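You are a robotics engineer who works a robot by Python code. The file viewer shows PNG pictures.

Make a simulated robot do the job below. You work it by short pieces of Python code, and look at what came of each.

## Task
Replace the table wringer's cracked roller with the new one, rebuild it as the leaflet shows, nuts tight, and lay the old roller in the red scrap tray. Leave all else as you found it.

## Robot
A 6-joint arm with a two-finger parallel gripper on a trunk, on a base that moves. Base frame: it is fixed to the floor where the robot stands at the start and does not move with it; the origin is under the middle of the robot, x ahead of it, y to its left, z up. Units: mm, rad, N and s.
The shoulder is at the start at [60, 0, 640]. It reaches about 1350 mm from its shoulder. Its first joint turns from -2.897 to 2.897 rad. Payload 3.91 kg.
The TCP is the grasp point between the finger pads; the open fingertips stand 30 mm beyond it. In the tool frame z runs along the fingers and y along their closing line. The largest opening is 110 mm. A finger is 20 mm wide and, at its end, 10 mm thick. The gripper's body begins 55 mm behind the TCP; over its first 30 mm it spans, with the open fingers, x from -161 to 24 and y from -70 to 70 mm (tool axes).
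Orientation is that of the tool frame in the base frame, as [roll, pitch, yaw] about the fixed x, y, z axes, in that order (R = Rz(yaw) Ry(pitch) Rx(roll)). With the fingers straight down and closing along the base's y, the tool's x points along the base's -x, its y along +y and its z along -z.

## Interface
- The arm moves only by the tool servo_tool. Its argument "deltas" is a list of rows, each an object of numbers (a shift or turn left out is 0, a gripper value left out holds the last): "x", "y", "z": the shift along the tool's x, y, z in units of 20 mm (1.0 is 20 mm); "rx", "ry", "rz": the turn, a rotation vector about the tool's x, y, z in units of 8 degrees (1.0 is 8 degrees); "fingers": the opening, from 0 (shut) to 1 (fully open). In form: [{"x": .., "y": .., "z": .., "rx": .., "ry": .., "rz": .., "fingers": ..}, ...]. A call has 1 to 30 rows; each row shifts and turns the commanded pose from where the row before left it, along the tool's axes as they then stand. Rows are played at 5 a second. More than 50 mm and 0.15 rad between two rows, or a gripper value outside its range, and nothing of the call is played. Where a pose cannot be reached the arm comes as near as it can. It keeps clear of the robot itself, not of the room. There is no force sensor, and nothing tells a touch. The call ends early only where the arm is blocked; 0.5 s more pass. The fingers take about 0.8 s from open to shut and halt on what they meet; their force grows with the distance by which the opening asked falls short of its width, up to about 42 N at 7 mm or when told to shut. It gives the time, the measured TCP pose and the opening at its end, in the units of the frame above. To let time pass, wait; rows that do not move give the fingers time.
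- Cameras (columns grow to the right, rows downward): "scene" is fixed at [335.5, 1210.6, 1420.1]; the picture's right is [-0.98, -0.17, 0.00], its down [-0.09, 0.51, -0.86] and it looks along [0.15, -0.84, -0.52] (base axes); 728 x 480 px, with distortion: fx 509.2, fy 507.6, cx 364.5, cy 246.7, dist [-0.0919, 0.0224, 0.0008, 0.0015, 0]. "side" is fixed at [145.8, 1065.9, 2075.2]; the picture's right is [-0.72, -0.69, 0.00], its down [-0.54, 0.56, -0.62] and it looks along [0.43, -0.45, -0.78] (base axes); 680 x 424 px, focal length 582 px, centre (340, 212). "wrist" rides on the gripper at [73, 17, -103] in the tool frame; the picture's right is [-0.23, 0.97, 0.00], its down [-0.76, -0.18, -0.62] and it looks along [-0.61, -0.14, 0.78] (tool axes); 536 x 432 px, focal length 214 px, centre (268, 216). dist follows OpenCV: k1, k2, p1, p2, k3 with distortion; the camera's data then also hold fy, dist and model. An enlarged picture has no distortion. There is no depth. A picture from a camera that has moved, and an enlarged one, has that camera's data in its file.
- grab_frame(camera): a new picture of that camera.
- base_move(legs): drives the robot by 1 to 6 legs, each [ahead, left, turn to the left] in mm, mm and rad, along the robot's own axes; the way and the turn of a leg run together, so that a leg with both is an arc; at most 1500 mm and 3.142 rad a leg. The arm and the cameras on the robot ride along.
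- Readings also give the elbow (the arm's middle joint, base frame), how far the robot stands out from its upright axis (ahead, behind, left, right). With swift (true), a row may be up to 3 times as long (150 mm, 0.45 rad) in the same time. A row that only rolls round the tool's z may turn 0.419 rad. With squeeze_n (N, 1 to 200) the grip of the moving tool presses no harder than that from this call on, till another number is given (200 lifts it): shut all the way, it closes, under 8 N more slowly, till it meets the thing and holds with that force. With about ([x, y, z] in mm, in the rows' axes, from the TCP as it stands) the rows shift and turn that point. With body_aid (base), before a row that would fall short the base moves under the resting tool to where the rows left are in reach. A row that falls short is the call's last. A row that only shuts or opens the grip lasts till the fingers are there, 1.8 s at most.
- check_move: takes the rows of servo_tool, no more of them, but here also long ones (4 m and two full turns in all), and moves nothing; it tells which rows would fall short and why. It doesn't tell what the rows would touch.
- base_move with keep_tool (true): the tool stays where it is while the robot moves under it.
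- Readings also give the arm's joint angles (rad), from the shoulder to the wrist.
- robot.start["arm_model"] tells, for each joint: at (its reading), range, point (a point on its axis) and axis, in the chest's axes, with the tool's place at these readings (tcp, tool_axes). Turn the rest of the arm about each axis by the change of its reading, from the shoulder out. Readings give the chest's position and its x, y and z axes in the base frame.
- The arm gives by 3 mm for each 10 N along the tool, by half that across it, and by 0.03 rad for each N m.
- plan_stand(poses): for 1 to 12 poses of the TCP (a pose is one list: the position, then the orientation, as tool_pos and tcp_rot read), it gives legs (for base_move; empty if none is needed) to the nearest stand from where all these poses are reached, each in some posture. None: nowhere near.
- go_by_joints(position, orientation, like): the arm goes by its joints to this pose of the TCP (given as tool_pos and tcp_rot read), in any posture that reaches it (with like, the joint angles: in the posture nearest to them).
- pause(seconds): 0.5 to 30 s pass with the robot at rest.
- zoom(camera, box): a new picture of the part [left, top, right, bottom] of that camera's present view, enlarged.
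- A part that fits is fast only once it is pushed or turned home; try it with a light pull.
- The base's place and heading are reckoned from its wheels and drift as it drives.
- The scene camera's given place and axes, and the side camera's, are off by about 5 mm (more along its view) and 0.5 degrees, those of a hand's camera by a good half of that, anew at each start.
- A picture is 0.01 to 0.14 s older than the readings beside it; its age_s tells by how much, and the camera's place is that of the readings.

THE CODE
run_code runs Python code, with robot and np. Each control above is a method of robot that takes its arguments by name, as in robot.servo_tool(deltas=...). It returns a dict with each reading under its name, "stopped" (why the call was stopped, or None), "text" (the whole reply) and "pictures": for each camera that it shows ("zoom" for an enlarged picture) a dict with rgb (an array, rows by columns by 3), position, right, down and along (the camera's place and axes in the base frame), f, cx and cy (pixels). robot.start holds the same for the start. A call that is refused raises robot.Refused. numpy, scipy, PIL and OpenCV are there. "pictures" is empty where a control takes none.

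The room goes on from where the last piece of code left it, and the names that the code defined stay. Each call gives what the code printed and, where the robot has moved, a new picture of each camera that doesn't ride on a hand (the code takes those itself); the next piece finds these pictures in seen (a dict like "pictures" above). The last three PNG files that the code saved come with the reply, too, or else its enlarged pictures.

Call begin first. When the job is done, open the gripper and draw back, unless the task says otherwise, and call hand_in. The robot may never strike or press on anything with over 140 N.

Request:
begin()

```text
The code runs in /workdir/runs/start0.
time_s: 0.0
tool_pos: [112.8, 583.3, 1181.6]
tcp_rot: [3.14, -0.002, 3.141]
opening: 110.0
joint angles: [-1.48, 0.016, 0.0, 1.349, 0.002, 1.773, 1.482]
elbow: [65.2, 55.6, 1232.7]
robot x, y, heading: [1.5, 0.5, -0.002]
stands out: [305.0, 305.0, 653.0, 305.0]
chest position: [61.7, 1.6, 639.6]
chest axes: [[1.0, 0.0, -0.0011], [0.0, 1.0, -0.0021], [0.0011, 0.0021, 1.0]]
at 0 s; pictures: scene, side
```

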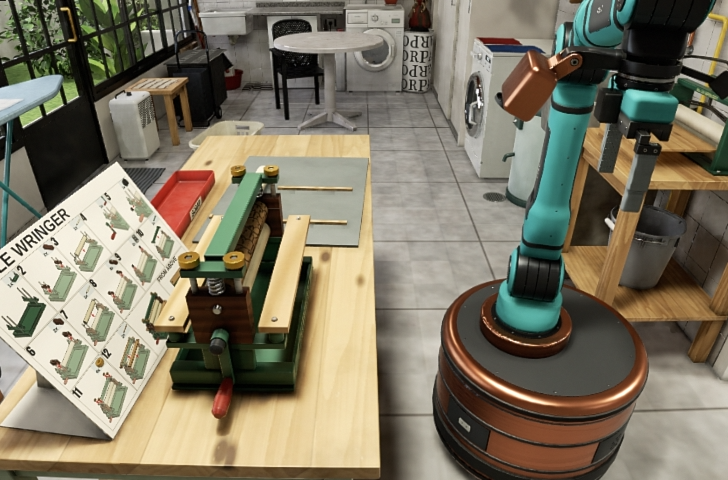

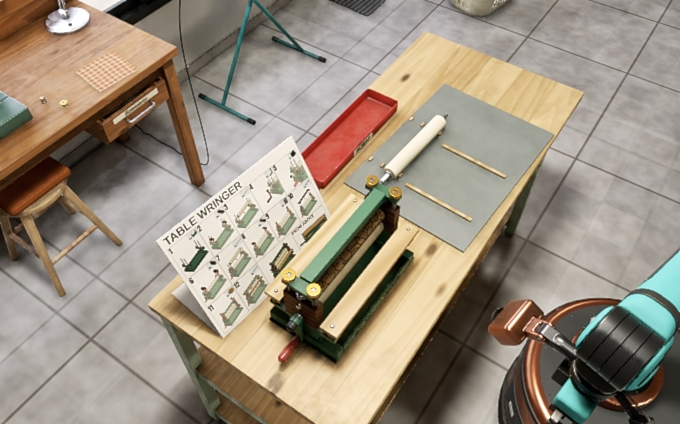

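```python
from PIL import Image
import pprint
print(robot.start.keys())
pprint.pprint(robot.start['arm_model'])
print(robot.start['text'])
def sv(p,name):
    Image.fromarray(p['rgb']).save(name)
r=robot.zoom(camera='scene',box=[0,160,200,440]); sv(r['pictures']['zoom'],'a.png'); print({k:v for k,v in r['pictures']['zoom'].items() if k!='rgb'}, r['pictures']['zoom']['rgb'].shape)
r=robot.zoom(camera='side',box=[150,130,340,340]); sv(r['pictures']['zoom'],'b.png')
r=robot.zoom(camera='scene',box=[140,150,340,430]); sv(r['pictures']['zoom'],'c.png')
```

```text
dict_keys(['stopped', 'text', 'time_s', 'tool_pos', 'tcp_rot', 'opening', 'joint angles', 'elbow', 'robot x, y, heading', 'stands out', 'chest position', 'chest axes', 'pictures', 'arm_model'])
{'at': [-1.48091, 0.01606, 0.0, 1.34984, 0.00105, 1.77238, 1.48196],
 'axis': [[0.0011, 0.0021, -1.0],
          [-0.996, 0.0898, -0.0009],
          [0.0, 0.0, 0.0],
          [-0.996, 0.0898, -0.0009],
          [0.0877, 0.9747, 0.2056],
          [-0.996, 0.0895, 0.0001],
          [0.0004, 0.0055, -1.0]],
 'point': [[-0.6, -1.0, -149.4],
           [-0.7, -1.3, 0.6],
           [-0.7, 1.1, 178.4],
           [3.6, 52.9, 592.7],
           [18.1, 214.2, 673.9],
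           [50.7, 576.8, 750.5],
           [50.7, 577.2, 680.5]],
 'range': [[-2.86234, 2.86234],
           [-1.46608, 2.05949],
           [0.0, 0.0],
           [0.03491, 2.56563],
           [-2.86234, 2.86234],
           [-2.00713, 2.00713],
           [-3.00197, 3.00197]],
 'slides': [False, False, False, False, False, False, False],
 'tcp': [50.7, 578.0, 545.5],
 'tool_axes': [[-1.0, 0.0008, -0.0004],
               [0.0008, 1.0, 0.0055],
               [0.0004, 0.0055, -1.0]]}
time_s: 0.0
tool_pos: [112.8, 583.3, 1181.6]
tcp_rot: [3.14, -0.002, 3.141]
opening: 110.0
joint angles: [-1.48, 0.016, 0.0, 1.349, 0.002, 1.773, 1.482]
elbow: [65.2, 55.6, 1232.7]
robot x, y, heading: [1.5, 0.5, -0.002]
stands out: [305.0, 305.0, 653.0, 305.0]
chest position: [61.7, 1.6, 639.6]
chest axes: [[1.0, 0.0, -0.0011], [0.0, 1.0, -0.0021], [0.0011, 0.0021, 1.0]]
{'position': array([ 335.5, 1210.6, 1420.1]), 'right': array([-0.985 , -0.1726,  0.    ]), 'down': array([-0.0893,  0.5097, -0.8557]), 'along': array([ 0.1477, -0.8429, -0.5175]), 'f': 820.8, 'cx': 649.0, 'cy': 147.8, 'age_s': 0.094} (479, 728, 3)
at 0 s; pictures: a.png, b.png, c.png
```

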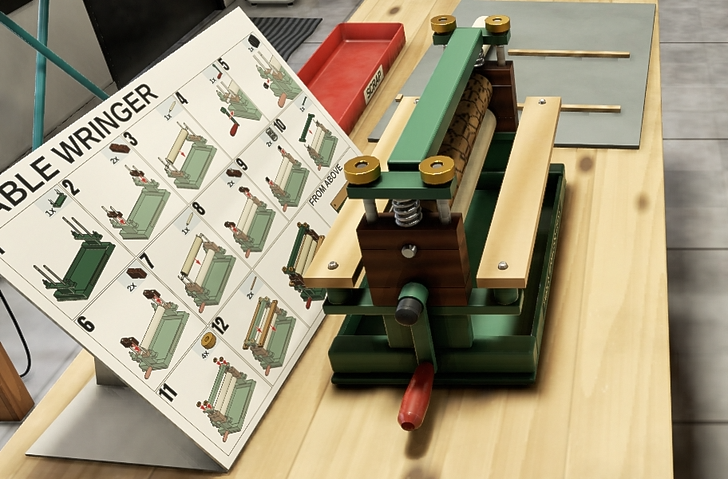

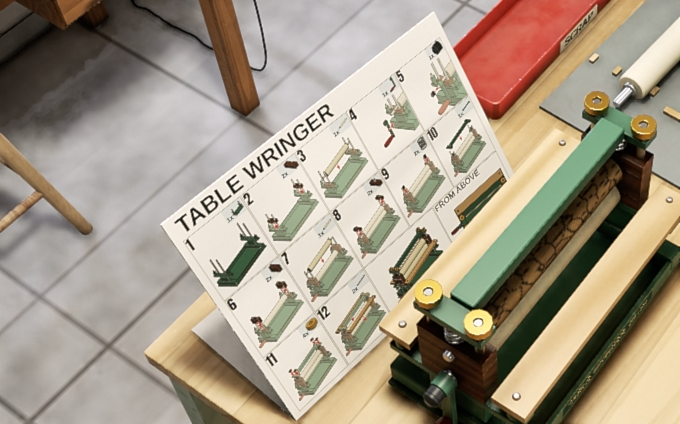

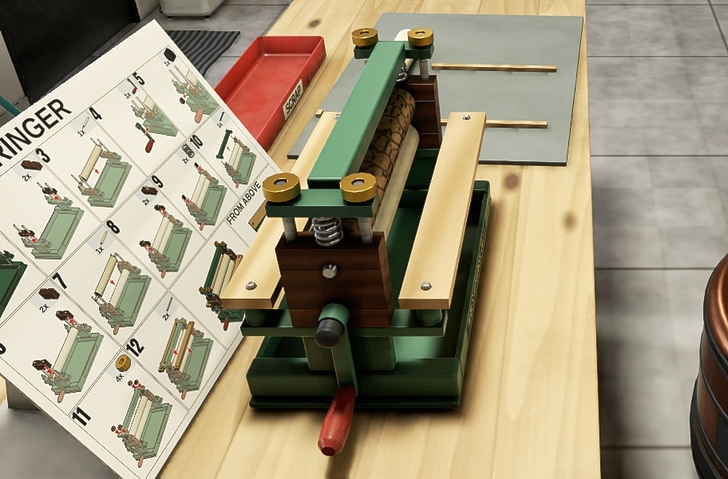

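```python
def zm(cam,box,name):
    r=robot.zoom(camera=cam,box=box); p=r['pictures']['zoom']; sv(p,name); return p
zm('scene',[0,240,120,320],'a.png')
zm('scene',[70,170,190,290],'b.png')
zm('scene',[20,310,150,430],'c.png')
```

```text
at 0 s; pictures: a.png, b.png, c.png
```

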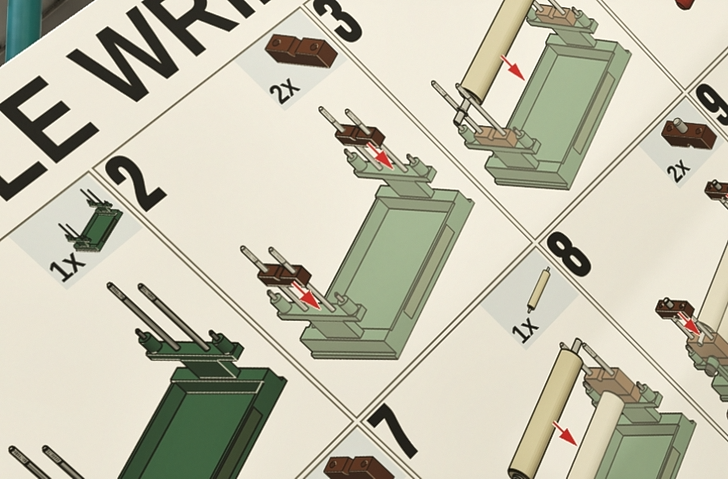

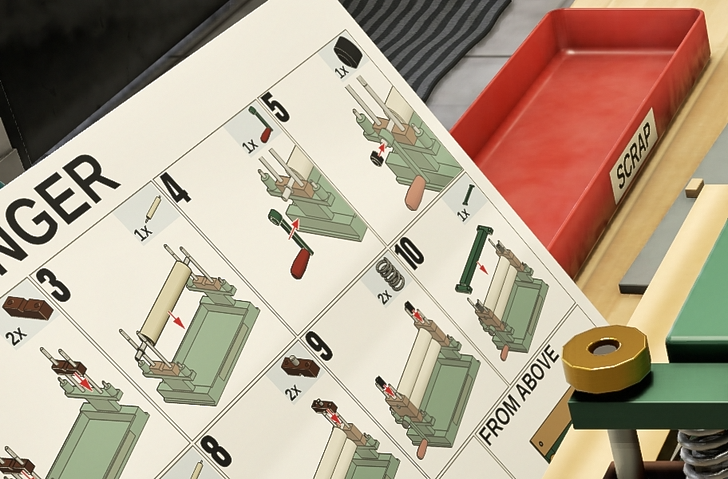

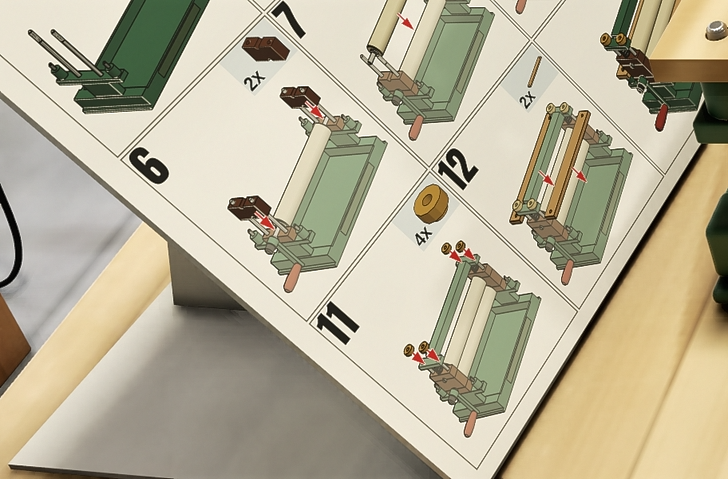

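```python
import cv2
def ray(p,u,v):
    d=np.array(p['along'])+np.array(p['right'])*(u-p['cx'])/p['f']+np.array(p['down'])*(v-p['cy'])/p.get('fy',p['f'])
    return np.array(p['position'],float),d/np.linalg.norm(d)
def proj(p,X):
    X=np.asarray(X,float)-np.array(p['position'])
    z=X@np.array(p['along'])
    return np.stack([p['cx']+p['f']*(X@np.array(p['right']))/z, p['cy']+p.get('fy',p['f'])*(X@np.array(p['down']))/z],-1)
def tri(obs):
    A=np.zeros((3,3));b=np.zeros(3)
    rs=[ray(*o) for o in obs]
    for o,d in rs:
        M=np.eye(3)-np.outer(d,d);A+=M;b+=M@o
    X=np.linalg.solve(A,b)
    return X,[round(float(np.linalg.norm(np.cross(X-o,d))),2) for o,d in rs]
def onz(p,u,v,z):
    o,d=ray(p,u,v); return o+d*(z-o[2])/d[2]
np.set_printoptions(precision=2,suppress=True,linewidth=160)
s1=robot.zoom(camera='scene',box=[0,160,200,440])['pictures']['zoom']
s2=robot.zoom(camera='side',box=[150,130,340,340])['pictures']['zoom']
s3=robot.zoom(camera='scene',box=[140,150,340,430])['pictures']['zoom']
TR=tri([(s1,239,6),(s2,434,12)]);BL=tri([(s1,229,471),(s2,298,419)]);print(TR,BL)
for n,a,b in [('nut near far',(363,166),(428,291)),('nut near near',(437,165),(478,322)),('nut far far',(443,21),(596,102)),('nut far near',(497,22),(643,126)),('board pin near',(502,266),(516,397)),('pin far',(542,101),(669,200)),('pin',(332,263),(402,324)),('pin',(399,98),(562,143))]:
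    print(n,tri([(s1,*a),(s2,*b)]))
c5=tri([(s1,255,41),(s2,437,48)]);c11=tri([(s1,209,341),(s2,309,324)]);c6=tri([(s1,136,272),(s2,275,268)]);c2=tri([(s1,118,148),(s2,291,165)])
print(c5,c11,c6,c2)
```

```text
(array([ 956.94,  402.32, 1065.85]), [4.58, 4.58]) (array([784.25, 805.29, 795.44]), [1.85, 1.85])
nut near far (array([ 675.47,  671.88, 1045.35]), [1.33, 1.33])
nut near near (array([ 611.84,  662.74, 1047.38]), [1.97, 1.97])
nut far far (array([ 727.29,  359.32, 1045.87]), [4.17, 4.17])
nut far near (array([ 664.79,  347.87, 1044.31]), [4.27, 4.27])
board pin near (array([566.35, 656.56, 939.02]), [2.62, 2.62])
pin far (array([618.55, 341.99, 939.88]), [4.51, 4.51])
pin (array([719.13, 682.08, 941.89]), [2.69, 2.69])
pin (array([782.19, 370.46, 942.3 ]), [15.57, 15.57])
(array([ 935.6 ,  419.75, 1030.99]), [4.14, 4.14]) (array([827.27, 736.07, 879.1 ]), [0.81, 0.81]) (array([870.13, 738.21, 956.1 ]), [2.7, 2.7]) (array([ 920.01,  661.13, 1031.3 ]), [3.95, 3.95])
at 0 s; pictures: 008_zoom.png, 009_zoom.png, 010_zoom.png
```

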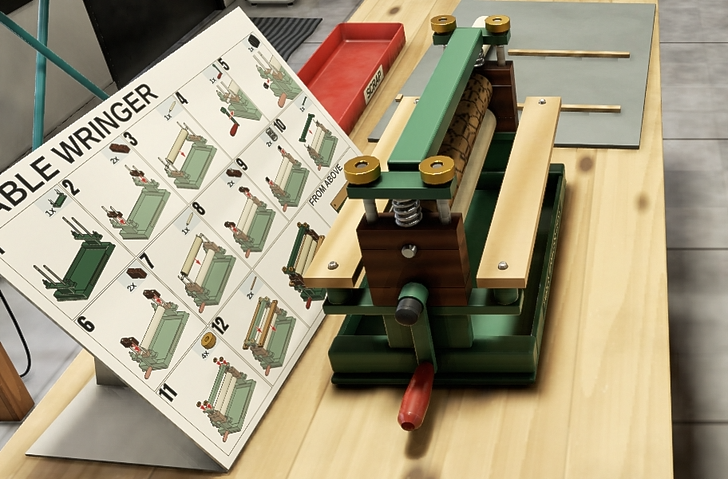

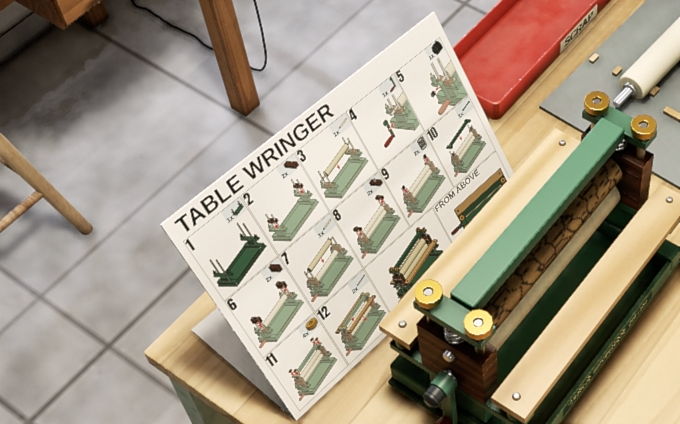

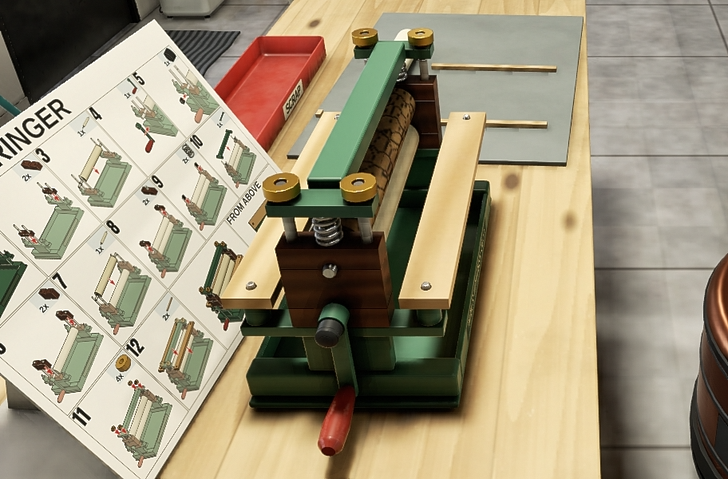

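```python
pts=np.array([TR[0],BL[0],c5[0],c11[0],c6[0],c2[0]])
c=pts.mean(0);U,S,Vt=np.linalg.svd(pts-c);n=Vt[2]; n=n*np.sign(n[2]); print(n,S)
ex=np.cross([0,0,1],n);ex/=np.linalg.norm(ex);ey=np.cross(ex,n); print(ex,ey)
uv=np.c_[(pts-c)@ex,(pts-c)@ey];print(uv)
sc=4
u0=uv[1,0]-5;v0=uv[0,1]-5;W=int((uv[0,0]+10-u0)*sc);H=int((uv[1,1]+10-v0)*sc)
gu,gv=np.meshgrid(np.arange(W)/sc+u0,np.arange(H)/sc+v0)
G=c+gu[...,None]*ex+gv[...,None]*ey
out=np.zeros((H,W,3),np.uint8)
for y in range(160,440,70):
    for x in (0,90):
        p=robot.zoom(camera='scene',box=[x,y,x+120,y+79])['pictures']['zoom']
        q=proj(p,G).astype(np.float32)
        im=cv2.remap(p['rgb'],q[...,0],q[...,1],cv2.INTER_CUBIC)
        m=(q[...,0]>2)&(q[...,0]<725)&(q[...,1]>2)&(q[...,1]<476)
        out[m]=im[m]
Image.fromarray(out).save('leaf.png');print(out.shape)
```

```text
[-0.88 -0.07  0.47] [460.15 128.37   5.02]
[ 0.08 -1.    0.  ] [-0.47 -0.04 -0.88]
[[ 229.88 -120.43]
 [-185.18  184.61]
 [ 210.86  -80.29]
 [-112.86   93.11]
 [-111.7     4.98]
 [ -31.    -81.98]]
(1280, 1720, 3)
at 0 s; pictures: leaf.png
```

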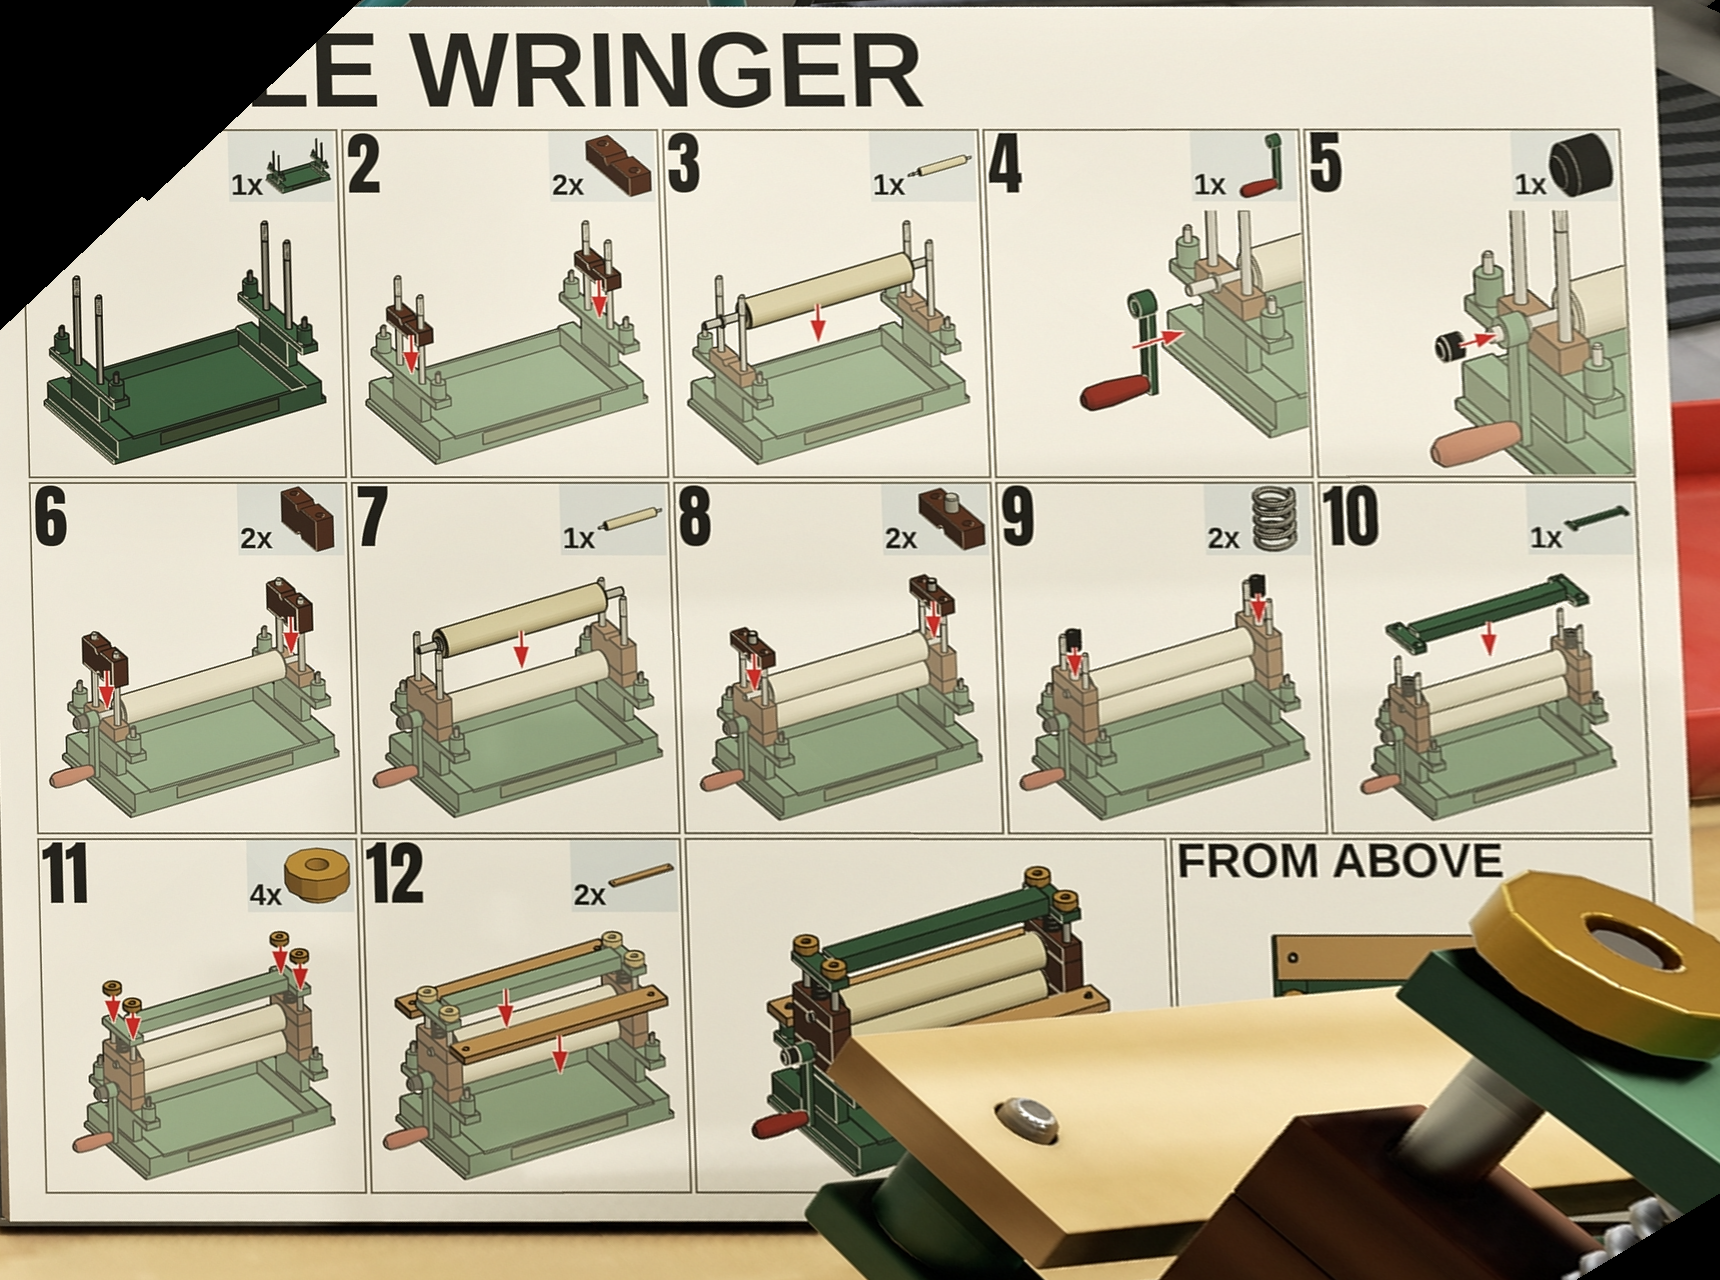

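```python
m1=zm('side',[290,60,580,260],'a.png')
m2=zm('side',[340,100,470,200],'b.png')
m3=zm('scene',[150,130,380,270],'c.png')
```

```text
at 0 s; pictures: a.png, b.png, c.png
```

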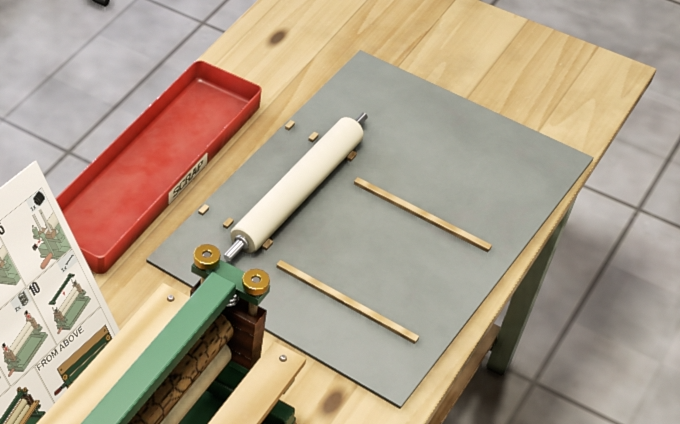

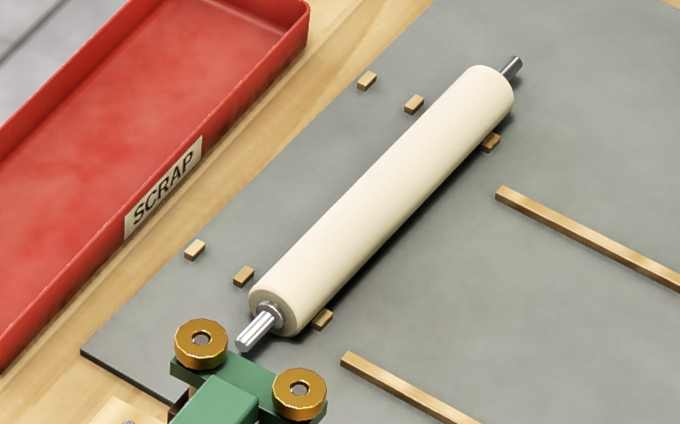

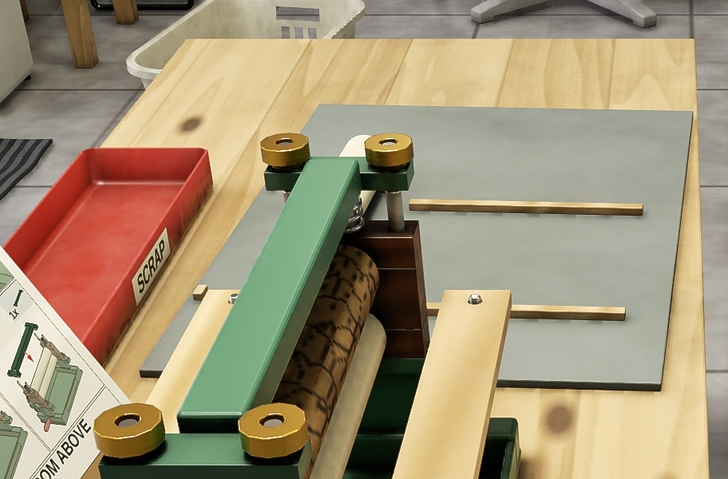

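```python
g1=zm('scene',[480,0,728,230],'a.png')
w=robot.grab_frame(camera='wrist'); print(w['text']); p=w['pictures']['wrist']; sv(p,'b.png'); print({k:v for k,v in p.items() if k!='rgb'})
g2=zm('side',[470,230,680,424],'c.png')
```

```text
taken
{'position': array([  40.7,  599.9, 1284.5]), 'right': array([0.23, 0.97, 0.  ]), 'down': array([ 0.76, -0.18,  0.62]), 'along': array([ 0.61, -0.14, -0.78]), 'f': 214.3, 'cx': 268.0, 'cy': 216.0, 'age_s': 0.047}
at 0 s; pictures: a.png, b.png, c.png
```

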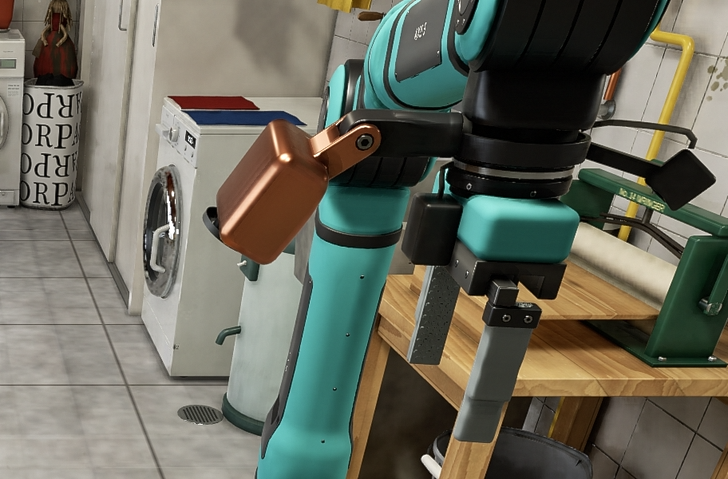

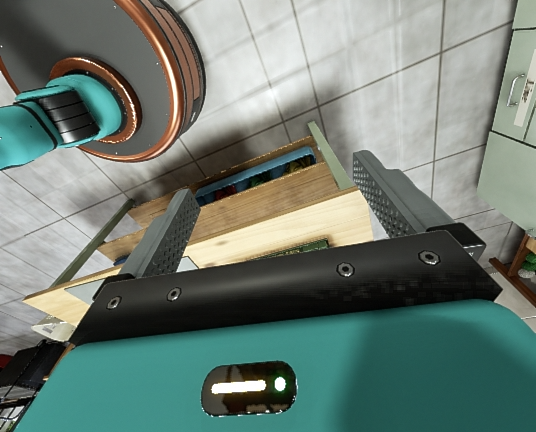

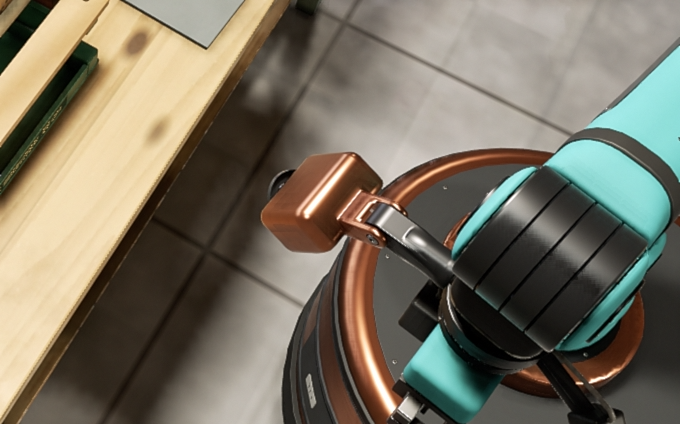

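```python
for n,a,b in [('table corner far near',(655,68),(694,39)),('mat c1',(592,157),(692,111)),('mat c2',(361,51),(319,104)),('mat c3',(401,406),(661,386)),('mat c4',(147,261),(140,372)),('slat1 near',(490,246),(642,205)),('slat1 far',(357,180),(410,201)),('slat2 near',(417,338),(626,309)),('tray c',(261,88),(207,150)),('tray c2',(197,61),(86,150))]:
    print(n,tri([(m1,*a),(m3,*b)]))
print(onz(s1,672,470,795), onz(s1,660,10,795))
print('roller',onz(m2,243,345,822),onz(m2,518,61,822))
print('tray near',onz(m1,103,258,830))
```

```text
table corner far near (array([ 625.56, -596.77,  798.54]), [9.63, 9.63])
mat c1 (array([ 586.29, -340.83,  808.23]), [8.24, 8.24])
mat c2 (array([ 980.83, -298.18,  805.98]), [10.3, 10.3])
mat c3 (array([520.63, 210.23, 805.06]), [4.71, 4.71])
mat c4 (array([915.33, 258.21, 805.42]), [6.1, 6.1])
slat1 near (array([590.32, -81.45, 816.86]), [6.79, 6.79])
slat1 far (array([801.37, -56.68, 815.35]), [8.08, 8.08])
slat2 near (array([565.7 , 119.04, 818.33]), [5.06, 5.06])
tray c (array([1012.98,  -91.58,  836.58]), [6.98, 6.98])
tray c2 (array([1123.89,  -69.17,  837.85]), [7.54, 7.54])
[397.79 736.2  795.  ] [ 585.47 -345.77  795.  ]
roller [824.77 187.23 822.  ] [ 863.53 -167.01  822.  ]
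tray near [940.21 310.07 830.  ]
at 0 s; pictures: none, as the robot has not moved
```

```python
from scipy.spatial.transform import Rotation as Rot
ST={}
def upd(r):
    ST['p']=np.array(r['tool_pos'],float);ST['R']=Rot.from_euler('xyz',r['tcp_rot']).as_matrix();ST['q']=np.array(r['joint angles']);ST['o']=r['opening'];ST['r']=r
    if r.get('stopped'): print('STOPPED',r['stopped'])
    return r
def show():
    r=ST['r'];print('t',r['time_s'],'p',ST['p'],'rot',r['tcp_rot'],'open',ST['o'],'q',ST['q'])
r=upd(robot.base_move(legs=[[70,150,0]]));print(r['text']); print(r['pictures'].keys())
```

```text
time_s: 1.9
tool_pos: [187.2, 732.8, 1182.2]
tcp_rot: [3.141, -0.003, 3.134]
opening: 110.0
joint angles: [-1.48, 0.016, 0.0, 1.349, 0.002, 1.773, 1.482]
elbow: [133.7, 207.5, 1232.0]
robot x, y, heading: [66.0, 151.3, -0.003]
stands out: [305.0, 305.0, 653.0, 305.0]
chest position: [131.6, 152.4, 640.2]
chest axes: [[1.0, -0.0066, -0.0011], [0.0066, 1.0, -0.002], [0.0011, 0.002, 1.0]]
dict_keys([])
at 2 s; pictures: scene, side
```

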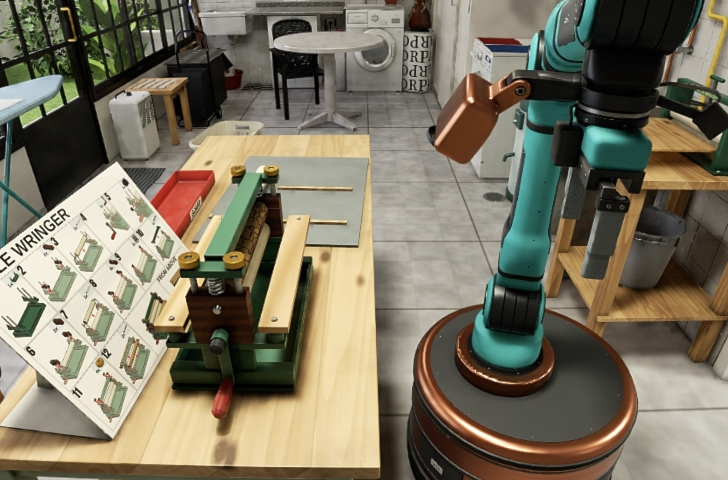

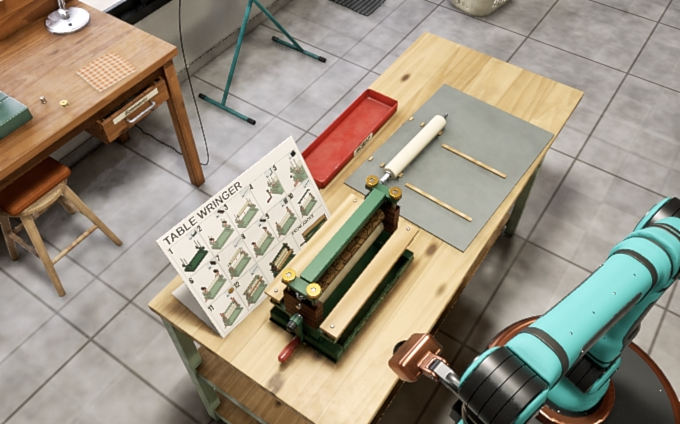

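```python
def Rd(psi,tilt=0,roll=0):
    # psi in deg about vertical; tilt about tool y, roll about tool x
    return Rot.from_euler('z',psi,degrees=True).as_matrix()@np.diag([-1.,1,-1])@Rot.from_euler('y',tilt,degrees=True).as_matrix()@Rot.from_euler('x',roll,degrees=True).as_matrix()
def rows_to(p0,R0,p1,R1,step=40,astep=0.13,rv=None):
    if rv is None: rv=Rot.from_matrix(R0.T@R1).as_rotvec()
    n=int(max(1,np.ceil(np.linalg.norm(p1-p0)/step),np.ceil(np.linalg.norm(rv)/astep)))
    rows=[];R=R0.copy();dR=Rot.from_rotvec(rv/n).as_matrix()
    for i in range(n):
        d=R.T@(p1-p0)/n/20; w=np.degrees(rv/n)/8
        rows.append(dict(x=float(d[0]),y=float(d[1]),z=float(d[2]),rx=float(w[0]),ry=float(w[1]),rz=float(w[2])))
        R=R@dR
    return rows
def play(rows,**kw):
    for i in range(0,len(rows),30):
        r=upd(robot.servo_tool(deltas=rows[i:i+30],**kw))
        if r.get('stopped'): print(r['text']); break
    return r
def go(p,R=None,step=40,astep=0.13,f=None,**kw):
    p=np.array(p,float); R=ST['R'] if R is None else R
    rows=rows_to(ST['p'],ST['R'],p,R,step,astep)
    if f is not None: rows[0]['fingers']=f/110
    r=play(rows,**kw)
    print('go err',ST['p']-p,'ang',np.degrees(Rot.from_matrix(ST['R']@R.T).as_rotvec()),'open',ST['o'])
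    return r
def wr(name=None):
    p=robot.grab_frame(camera='wrist')['pictures']['wrist']
    if name: sv(p,name)
    return p
go([600,640,1200],Rd(9.5));show();print(ST['r']['text'],ST['r']['pictures'].keys())
w1=wr('a.png')
```

```text
go err [-1.6 -0.7  1.3] ang [ 0.1  -0.04 -0.07] open 110.0
t 5.4 p [ 598.4  639.3 1201.3] rot [3.14, 0.001, -2.977] open 110.0 q [-0.81  0.19  0.    1.1   0.    1.84  0.64]
time_s: 5.4
tool_pos: [598.4, 639.3, 1201.3]
tcp_rot: [3.14, 0.001, -2.977]
opening: 110.0
joint angles: [-0.815, 0.192, 0.0, 1.1, 0.0, 1.843, 0.642]
elbow: [237.4, 264.1, 1213.2]
joints allow a turn about the tool's z of: [1.92, -3.316]
robot x, y, heading: [66.0, 151.3, -0.003]
stands out: [692.0, 305.0, 563.0, 305.0]
chest position: [133.3, 152.5, 639.0]
chest axes: [[1.0, -0.0067, -0.0029], [0.0067, 1.0, -0.0021], [0.0029, 0.0021, 1.0]] dict_keys([])
at 5 s; pictures: scene, side, a.png
```

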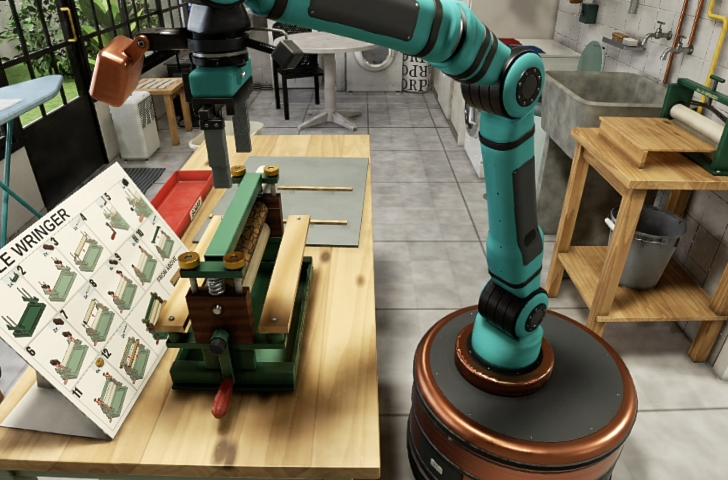

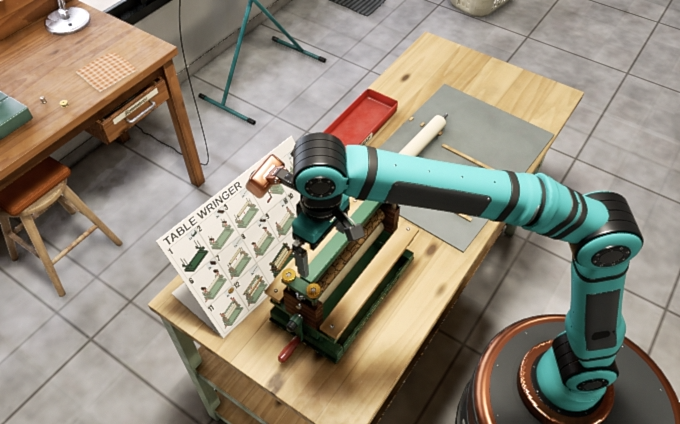

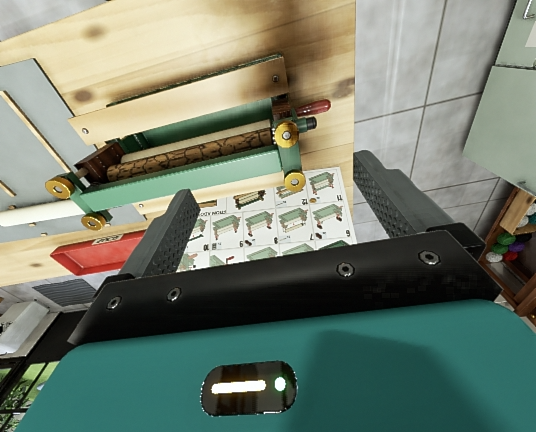

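```python
CAMT=dict(pos=np.array([73,17,-103.]))
p=wr()
Rc_t=ST['R'].T@np.array([p['right'],p['down'],p['along']]).T; pc_t=ST['R'].T@(np.array(p['position'])-ST['p']); print(Rc_t,pc_t)
def wz(X,wd=90,name=None,cam='wrist'):
    if cam=='wrist':
        Rc=ST['R']@Rc_t
        p=dict(position=ST['p']+ST['R']@pc_t,right=Rc[:,0],down=Rc[:,1],along=Rc[:,2],f=214.3,cx=268,cy=216);Wd,Ht=536,432
    else:
        p=robot.start['pictures'][cam];Ht,Wd=p['rgb'].shape[:2]
    u,v=proj(p,X);ht=wd*Ht/Wd
    l=int(round(np.clip(u-wd/2,0,Wd-wd)));t=int(round(np.clip(v-ht/2,0,Ht-ht-1)))
    z=robot.zoom(camera=cam,box=[l,t,l+int(wd),t+int(round(ht))])['pictures']['zoom']
    z['tp']=ST['p'].copy();z['tR']=ST['R'].copy()
    if name: sv(z,name)
    return z
za=wz([643,667,1045],110,'a.png');zb=wz([696,353,1045],110,'b.png');print({k:v for k,v in za.items() if k!='rgb'})
zc=wz([800,600,900],170,'c.png')
```

```text
[[-0.23 -0.76 -0.61]
 [ 0.97 -0.18 -0.14]
 [-0.   -0.62  0.78]] [  72.75   15.61 -102.05]
{'position': array([ 524. ,  642.6, 1303.3]), 'right': array([0.06, 1.  , 0.  ]), 'down': array([ 0.78, -0.05,  0.62]), 'along': array([ 0.62, -0.04, -0.78]), 'f': 1040.4, 'cx': 151.5, 'cy': 480.5, 'age_s': 0.053, 'tp': array([ 598.4,  639.3, 1201.3]), 'tR': array([[-0.99, -0.16,  0.  ],
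       [-0.16,  0.99,  0.  ],
       [-0.  ,  0.  , -1.  ]])}
at 5 s; pictures: a.png, b.png, c.png
```

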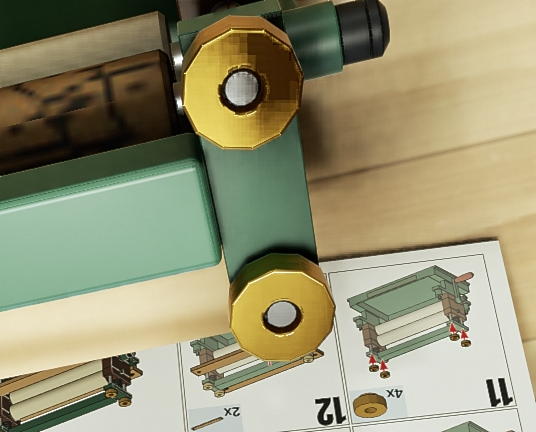

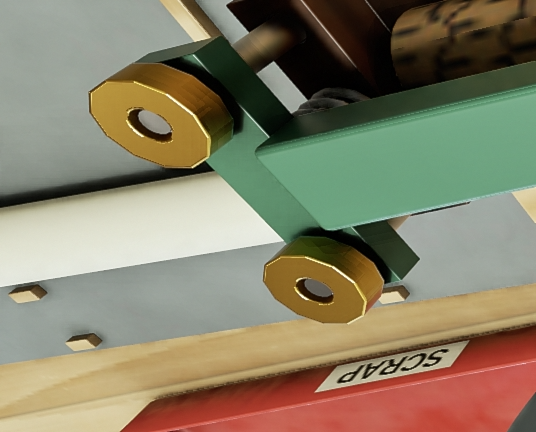

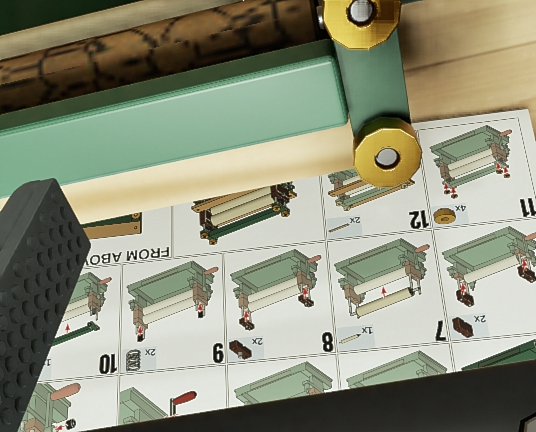

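```python
import time
views=[]
def survey(tag):
    p=wr();p['tp']=ST['p'].copy();p['tR']=ST['R'].copy()
    R=ST['R']
    print(tag,R.T@(np.array(p['position'])-ST['p']),np.degrees(Rot.from_matrix((R.T@np.array([p['right'],p['down'],p['along']]).T)@Rc_t.T).as_rotvec()))
    return p
t0=time.time()
NE=np.array([643,667,1045.]);FE=np.array([696,353,1045.])
for psi in [9.5,-50,-110,70,130,190]:
    R=Rd(psi); 
    pos=NE+np.array([0,0,95])-R[:,0]*12
    if psi==70: go(ST['p'],Rd(-20))
    go(pos,R)
    p=survey(psi); z=wz(NE,160); views.append(('N',psi,p,z))
print(time.time()-t0)
def mont(ims,name,nc=3):
    h=max(i.shape[0] for i in ims);w=max(i.shape[1] for i in ims);nr=(len(ims)+nc-1)//nc
    o=np.zeros((nr*h,nc*w,3),np.uint8)
    for k,i in enumerate(ims): o[k//nc*h:k//nc*h+i.shape[0],k%nc*w:k%nc*w+i.shape[1]]=i
    Image.fromarray(o).save(name)
mont([v[3]['rgb'] for v in views],'a.png')
```

```text
go err [ 1.26  0.62 -0.3 ] ang [ 0.1  -0.04 -0.07] open 110.0
9.5 [  73.42   14.61 -102.35] [0.01 0.1  0.02]
go err [1.09 0.29 0.5 ] ang [-0.11 -0.05 -0.05] open 110.0
-50 [  72.3    15.53 -102.15] [ 0.1  -0.01  0.1 ]
go err [ 0.3   0.68 -1.2 ] ang [-0.35  0.03 -0.1 ] open 110.0
-110 [  72.77   18.25 -102.21] [ 0.19  0.09 -0.09]
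go err [-1.2 -1.5  0. ] ang [ 0.41 -0.15  0.2 ] open 110.0
go err [0.3  0.12 0.2 ] ang [-0.18  0.16  0.16] open 110.0
70 [  75.68   17.87 -101.87] [ 0.15 -0.03 -0.02]
go err [-1.19  0.21 -1.  ] ang [-0.14  0.08 -0.02] open 110.0
130 [  73.7    17.08 -102.18] [0.2  0.06 0.02]
go err [0.62 0.98 0.5 ] ang [0.31 0.11 0.08] open 110.0
190 [  73.95   17.68 -102.27] [ 0.08 -0.09  0.06]
31.15285348892212
at 22 s; pictures: scene, side, a.png
```

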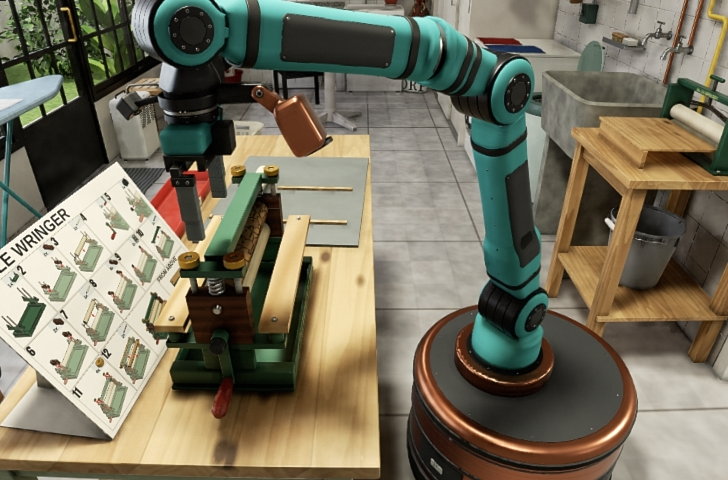

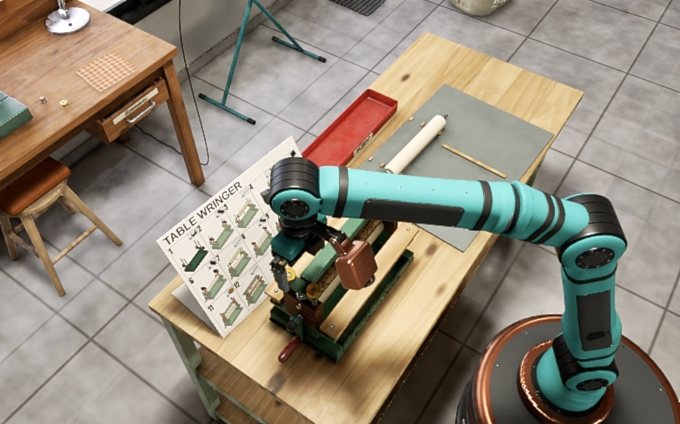

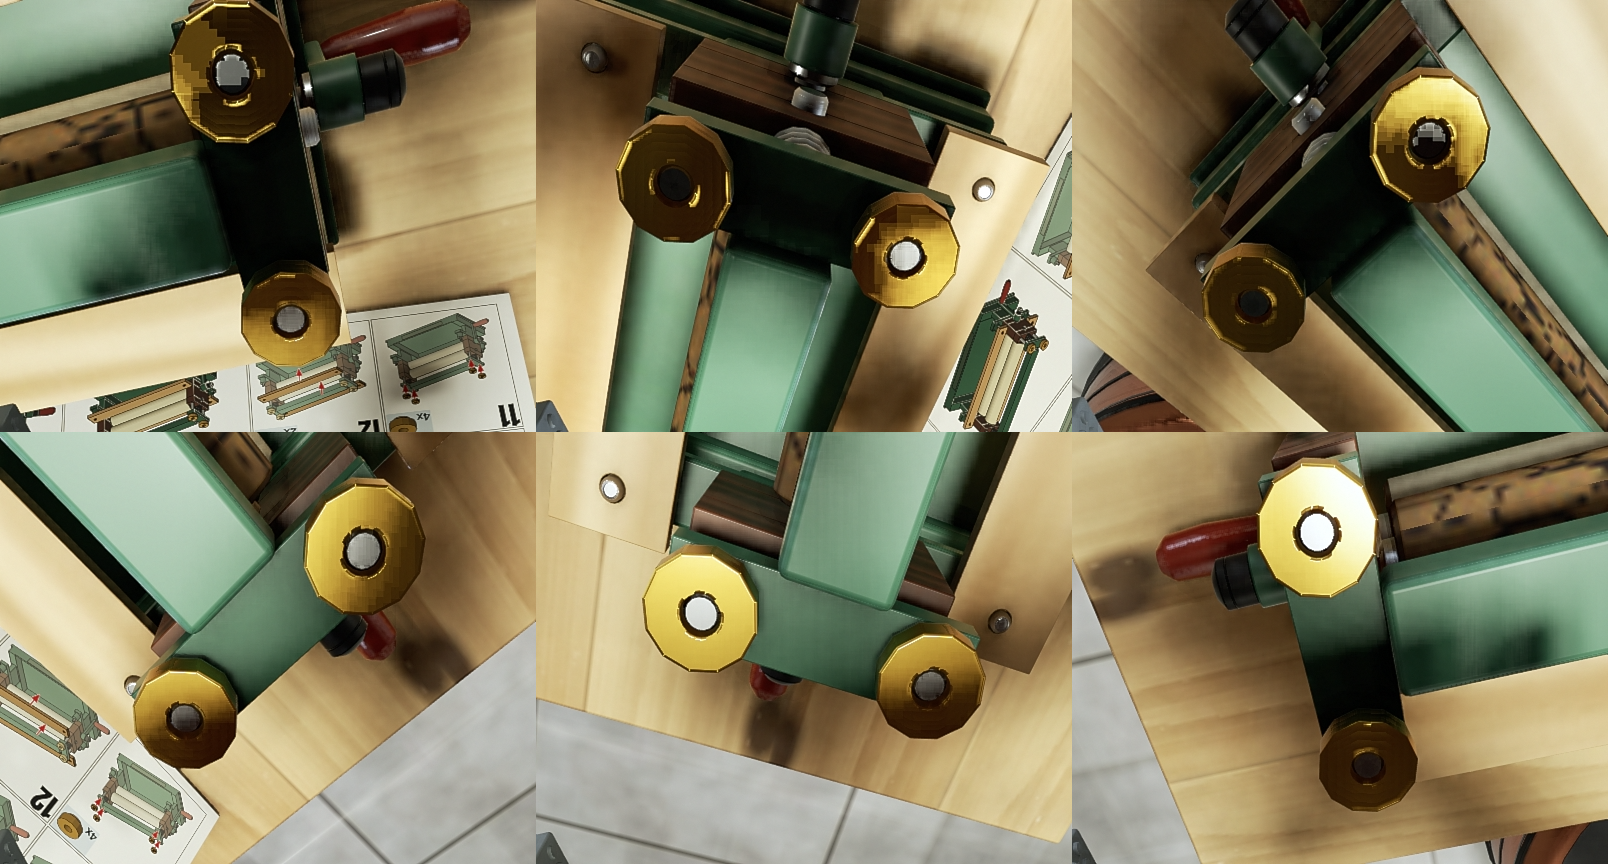

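```python
from scipy.optimize import least_squares
pk=[((232,73),(290,319)),((137,183),(369,257)),((181,303),(357,138)),((363,119),(184,287)),((394,254),(165,180)),((295,334),(246,100))]
def corr(p,x,usetool=False):
    q=dict(p);Rc=np.array([p['right'],p['down'],p['along']]).T
    pos=np.array(p['position'])
    if usetool:
        Rc=p['tR']@Rc_t;pos=p['tp']+p['tR']@np.array([73,17,-103.])
    Rt=Rc@Rc_t.T
    q['position']=pos+Rt@x[:3];Rc=Rc@Rot.from_rotvec(np.radians(x[3:6])).as_matrix()
    q['right'],q['down'],q['along']=Rc.T
    return q
for ut in (False,True):
    def res(x):
        o=[]
        for v,k in zip(views,pk):
            q=corr(v[3],x,ut)
            for j in (0,1):
                o+=list((proj(q,x[6+3*j:9+3*j])-k[j])/3.5)
        return np.r_[o,x[:3]/3*0.5,x[3:6]/0.3*0.5]
    s=least_squares(res,np.r_[np.zeros(6),612,662,1042,675,672,1042]);print(s.x);print(s.fun[:24].reshape(6,4), np.linalg.norm(s.x[6:9]-s.x[9:12]))
```

```text
[   5.62    1.14   -0.07    0.16   -0.02   -0.03  604.67  658.15 1023.88  675.38  669.98 1023.88]
[[-0.03 -0.09  0.24  0.24]
 [ 0.66 -1.04  0.34 -1.34]
 [-0.41  1.26 -0.87  1.83]
 [-0.07  0.6   0.08  0.49]
 [-0.1  -0.57 -0.69 -0.61]
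 [ 0.74 -0.13  0.23 -0.73]] 71.68940494931581
[   2.98   -0.43    0.09    0.17   -0.01   -0.03  606.72  659.87 1035.36  673.76  670.94 1035.41]
[[-0.47  0.34 -0.33  0.4 ]
 [ 0.49 -0.52 -0.18 -0.7 ]
 [ 0.25  0.64 -0.09  1.14]
 [ 1.13 -0.45  1.07 -0.49]
 [-1.02  0.22 -1.27  0.27]
 [ 0.39 -0.19  0.06 -0.72]] 67.94003429479362
at 22 s; pictures: none, as the robot has not moved
```

```python
ua=np.array([np.cos(np.radians(9.5)),np.sin(np.radians(9.5)),0]);ub=np.array([-ua[1],ua[0],0]);uz=np.array([0,0,1.])
def goq(*a,**k):
    import io,contextlib
    b=io.StringIO()
    with contextlib.redirect_stdout(b): r=go(*a,**k)
    if r.get('stopped'): print(b.getvalue())
    return r
plan=[('N',100,(-20,0,95)),('N',100,(50,0,95)),('N',9.5,(40,-50,95)),('N',9.5,(-40,30,110)),('N',9.5,(0,0,170)),('N',-80,(0,-50,95)),
('F',-80,(0,30,95)),('F',-80,(40,-40,95)),('F',9.5,(30,40,95)),('F',9.5,(-30,-40,95)),('F',9.5,(0,0,170)),('F',100,(0,-20,95)),('F',100,(40,50,95)),('F',185,(0,0,95))]
for e,psi,(a,b,h) in plan:
    C=NE if e=='N' else FE
    goq(C+a*ua+b*ub+h*uz,Rd(psi))
    p=survey(psi); z=wz(C,160); z['q']=ST['q'].copy(); views.append((e,psi,p,z))
mont([v[3]['rgb'] for v in views[6:12]],'a.png');mont([v[3]['rgb'] for v in views[12:]],'b.png')
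```

```text
100 [  73.39   16.88 -102.71] [0.06 0.19 0.08]
100 [  73.19   16.15 -102.55] [-0.03  0.    0.02]
9.5 [  74.28   15.74 -102.5 ] [0.06 0.05 0.08]
9.5 [  74.41   18.42 -102.55] [0.21 0.03 0.02]
9.5 [  75.37   17.39 -101.9 ] [ 0.02 -0.11 -0.12]
-80 [  74.03   16.37 -102.79] [-0.03 -0.01 -0.12]
-80 [  72.13   15.93 -101.87] [ 0.   -0.02 -0.01]
-80 [  72.78   16.77 -103.35] [0.13 0.05 0.09]
9.5 [  71.92   17.01 -102.29] [-0.    0.08  0.06]
9.5 [  72.79   16.99 -104.03] [0.06 0.09 0.02]
9.5 [  73.91   17.86 -102.04] [ 0.06 -0.01  0.17]
100 [  73.47   16.24 -102.05] [-0.    0.05  0.12]
100 [  74.22   17.55 -102.94] [-0.02  0.14  0.15]
185 [  73.9    18.69 -102.99] [-0.17 -0.02 -0.06]
at 49 s; pictures: scene, side, a.png, b.png
```

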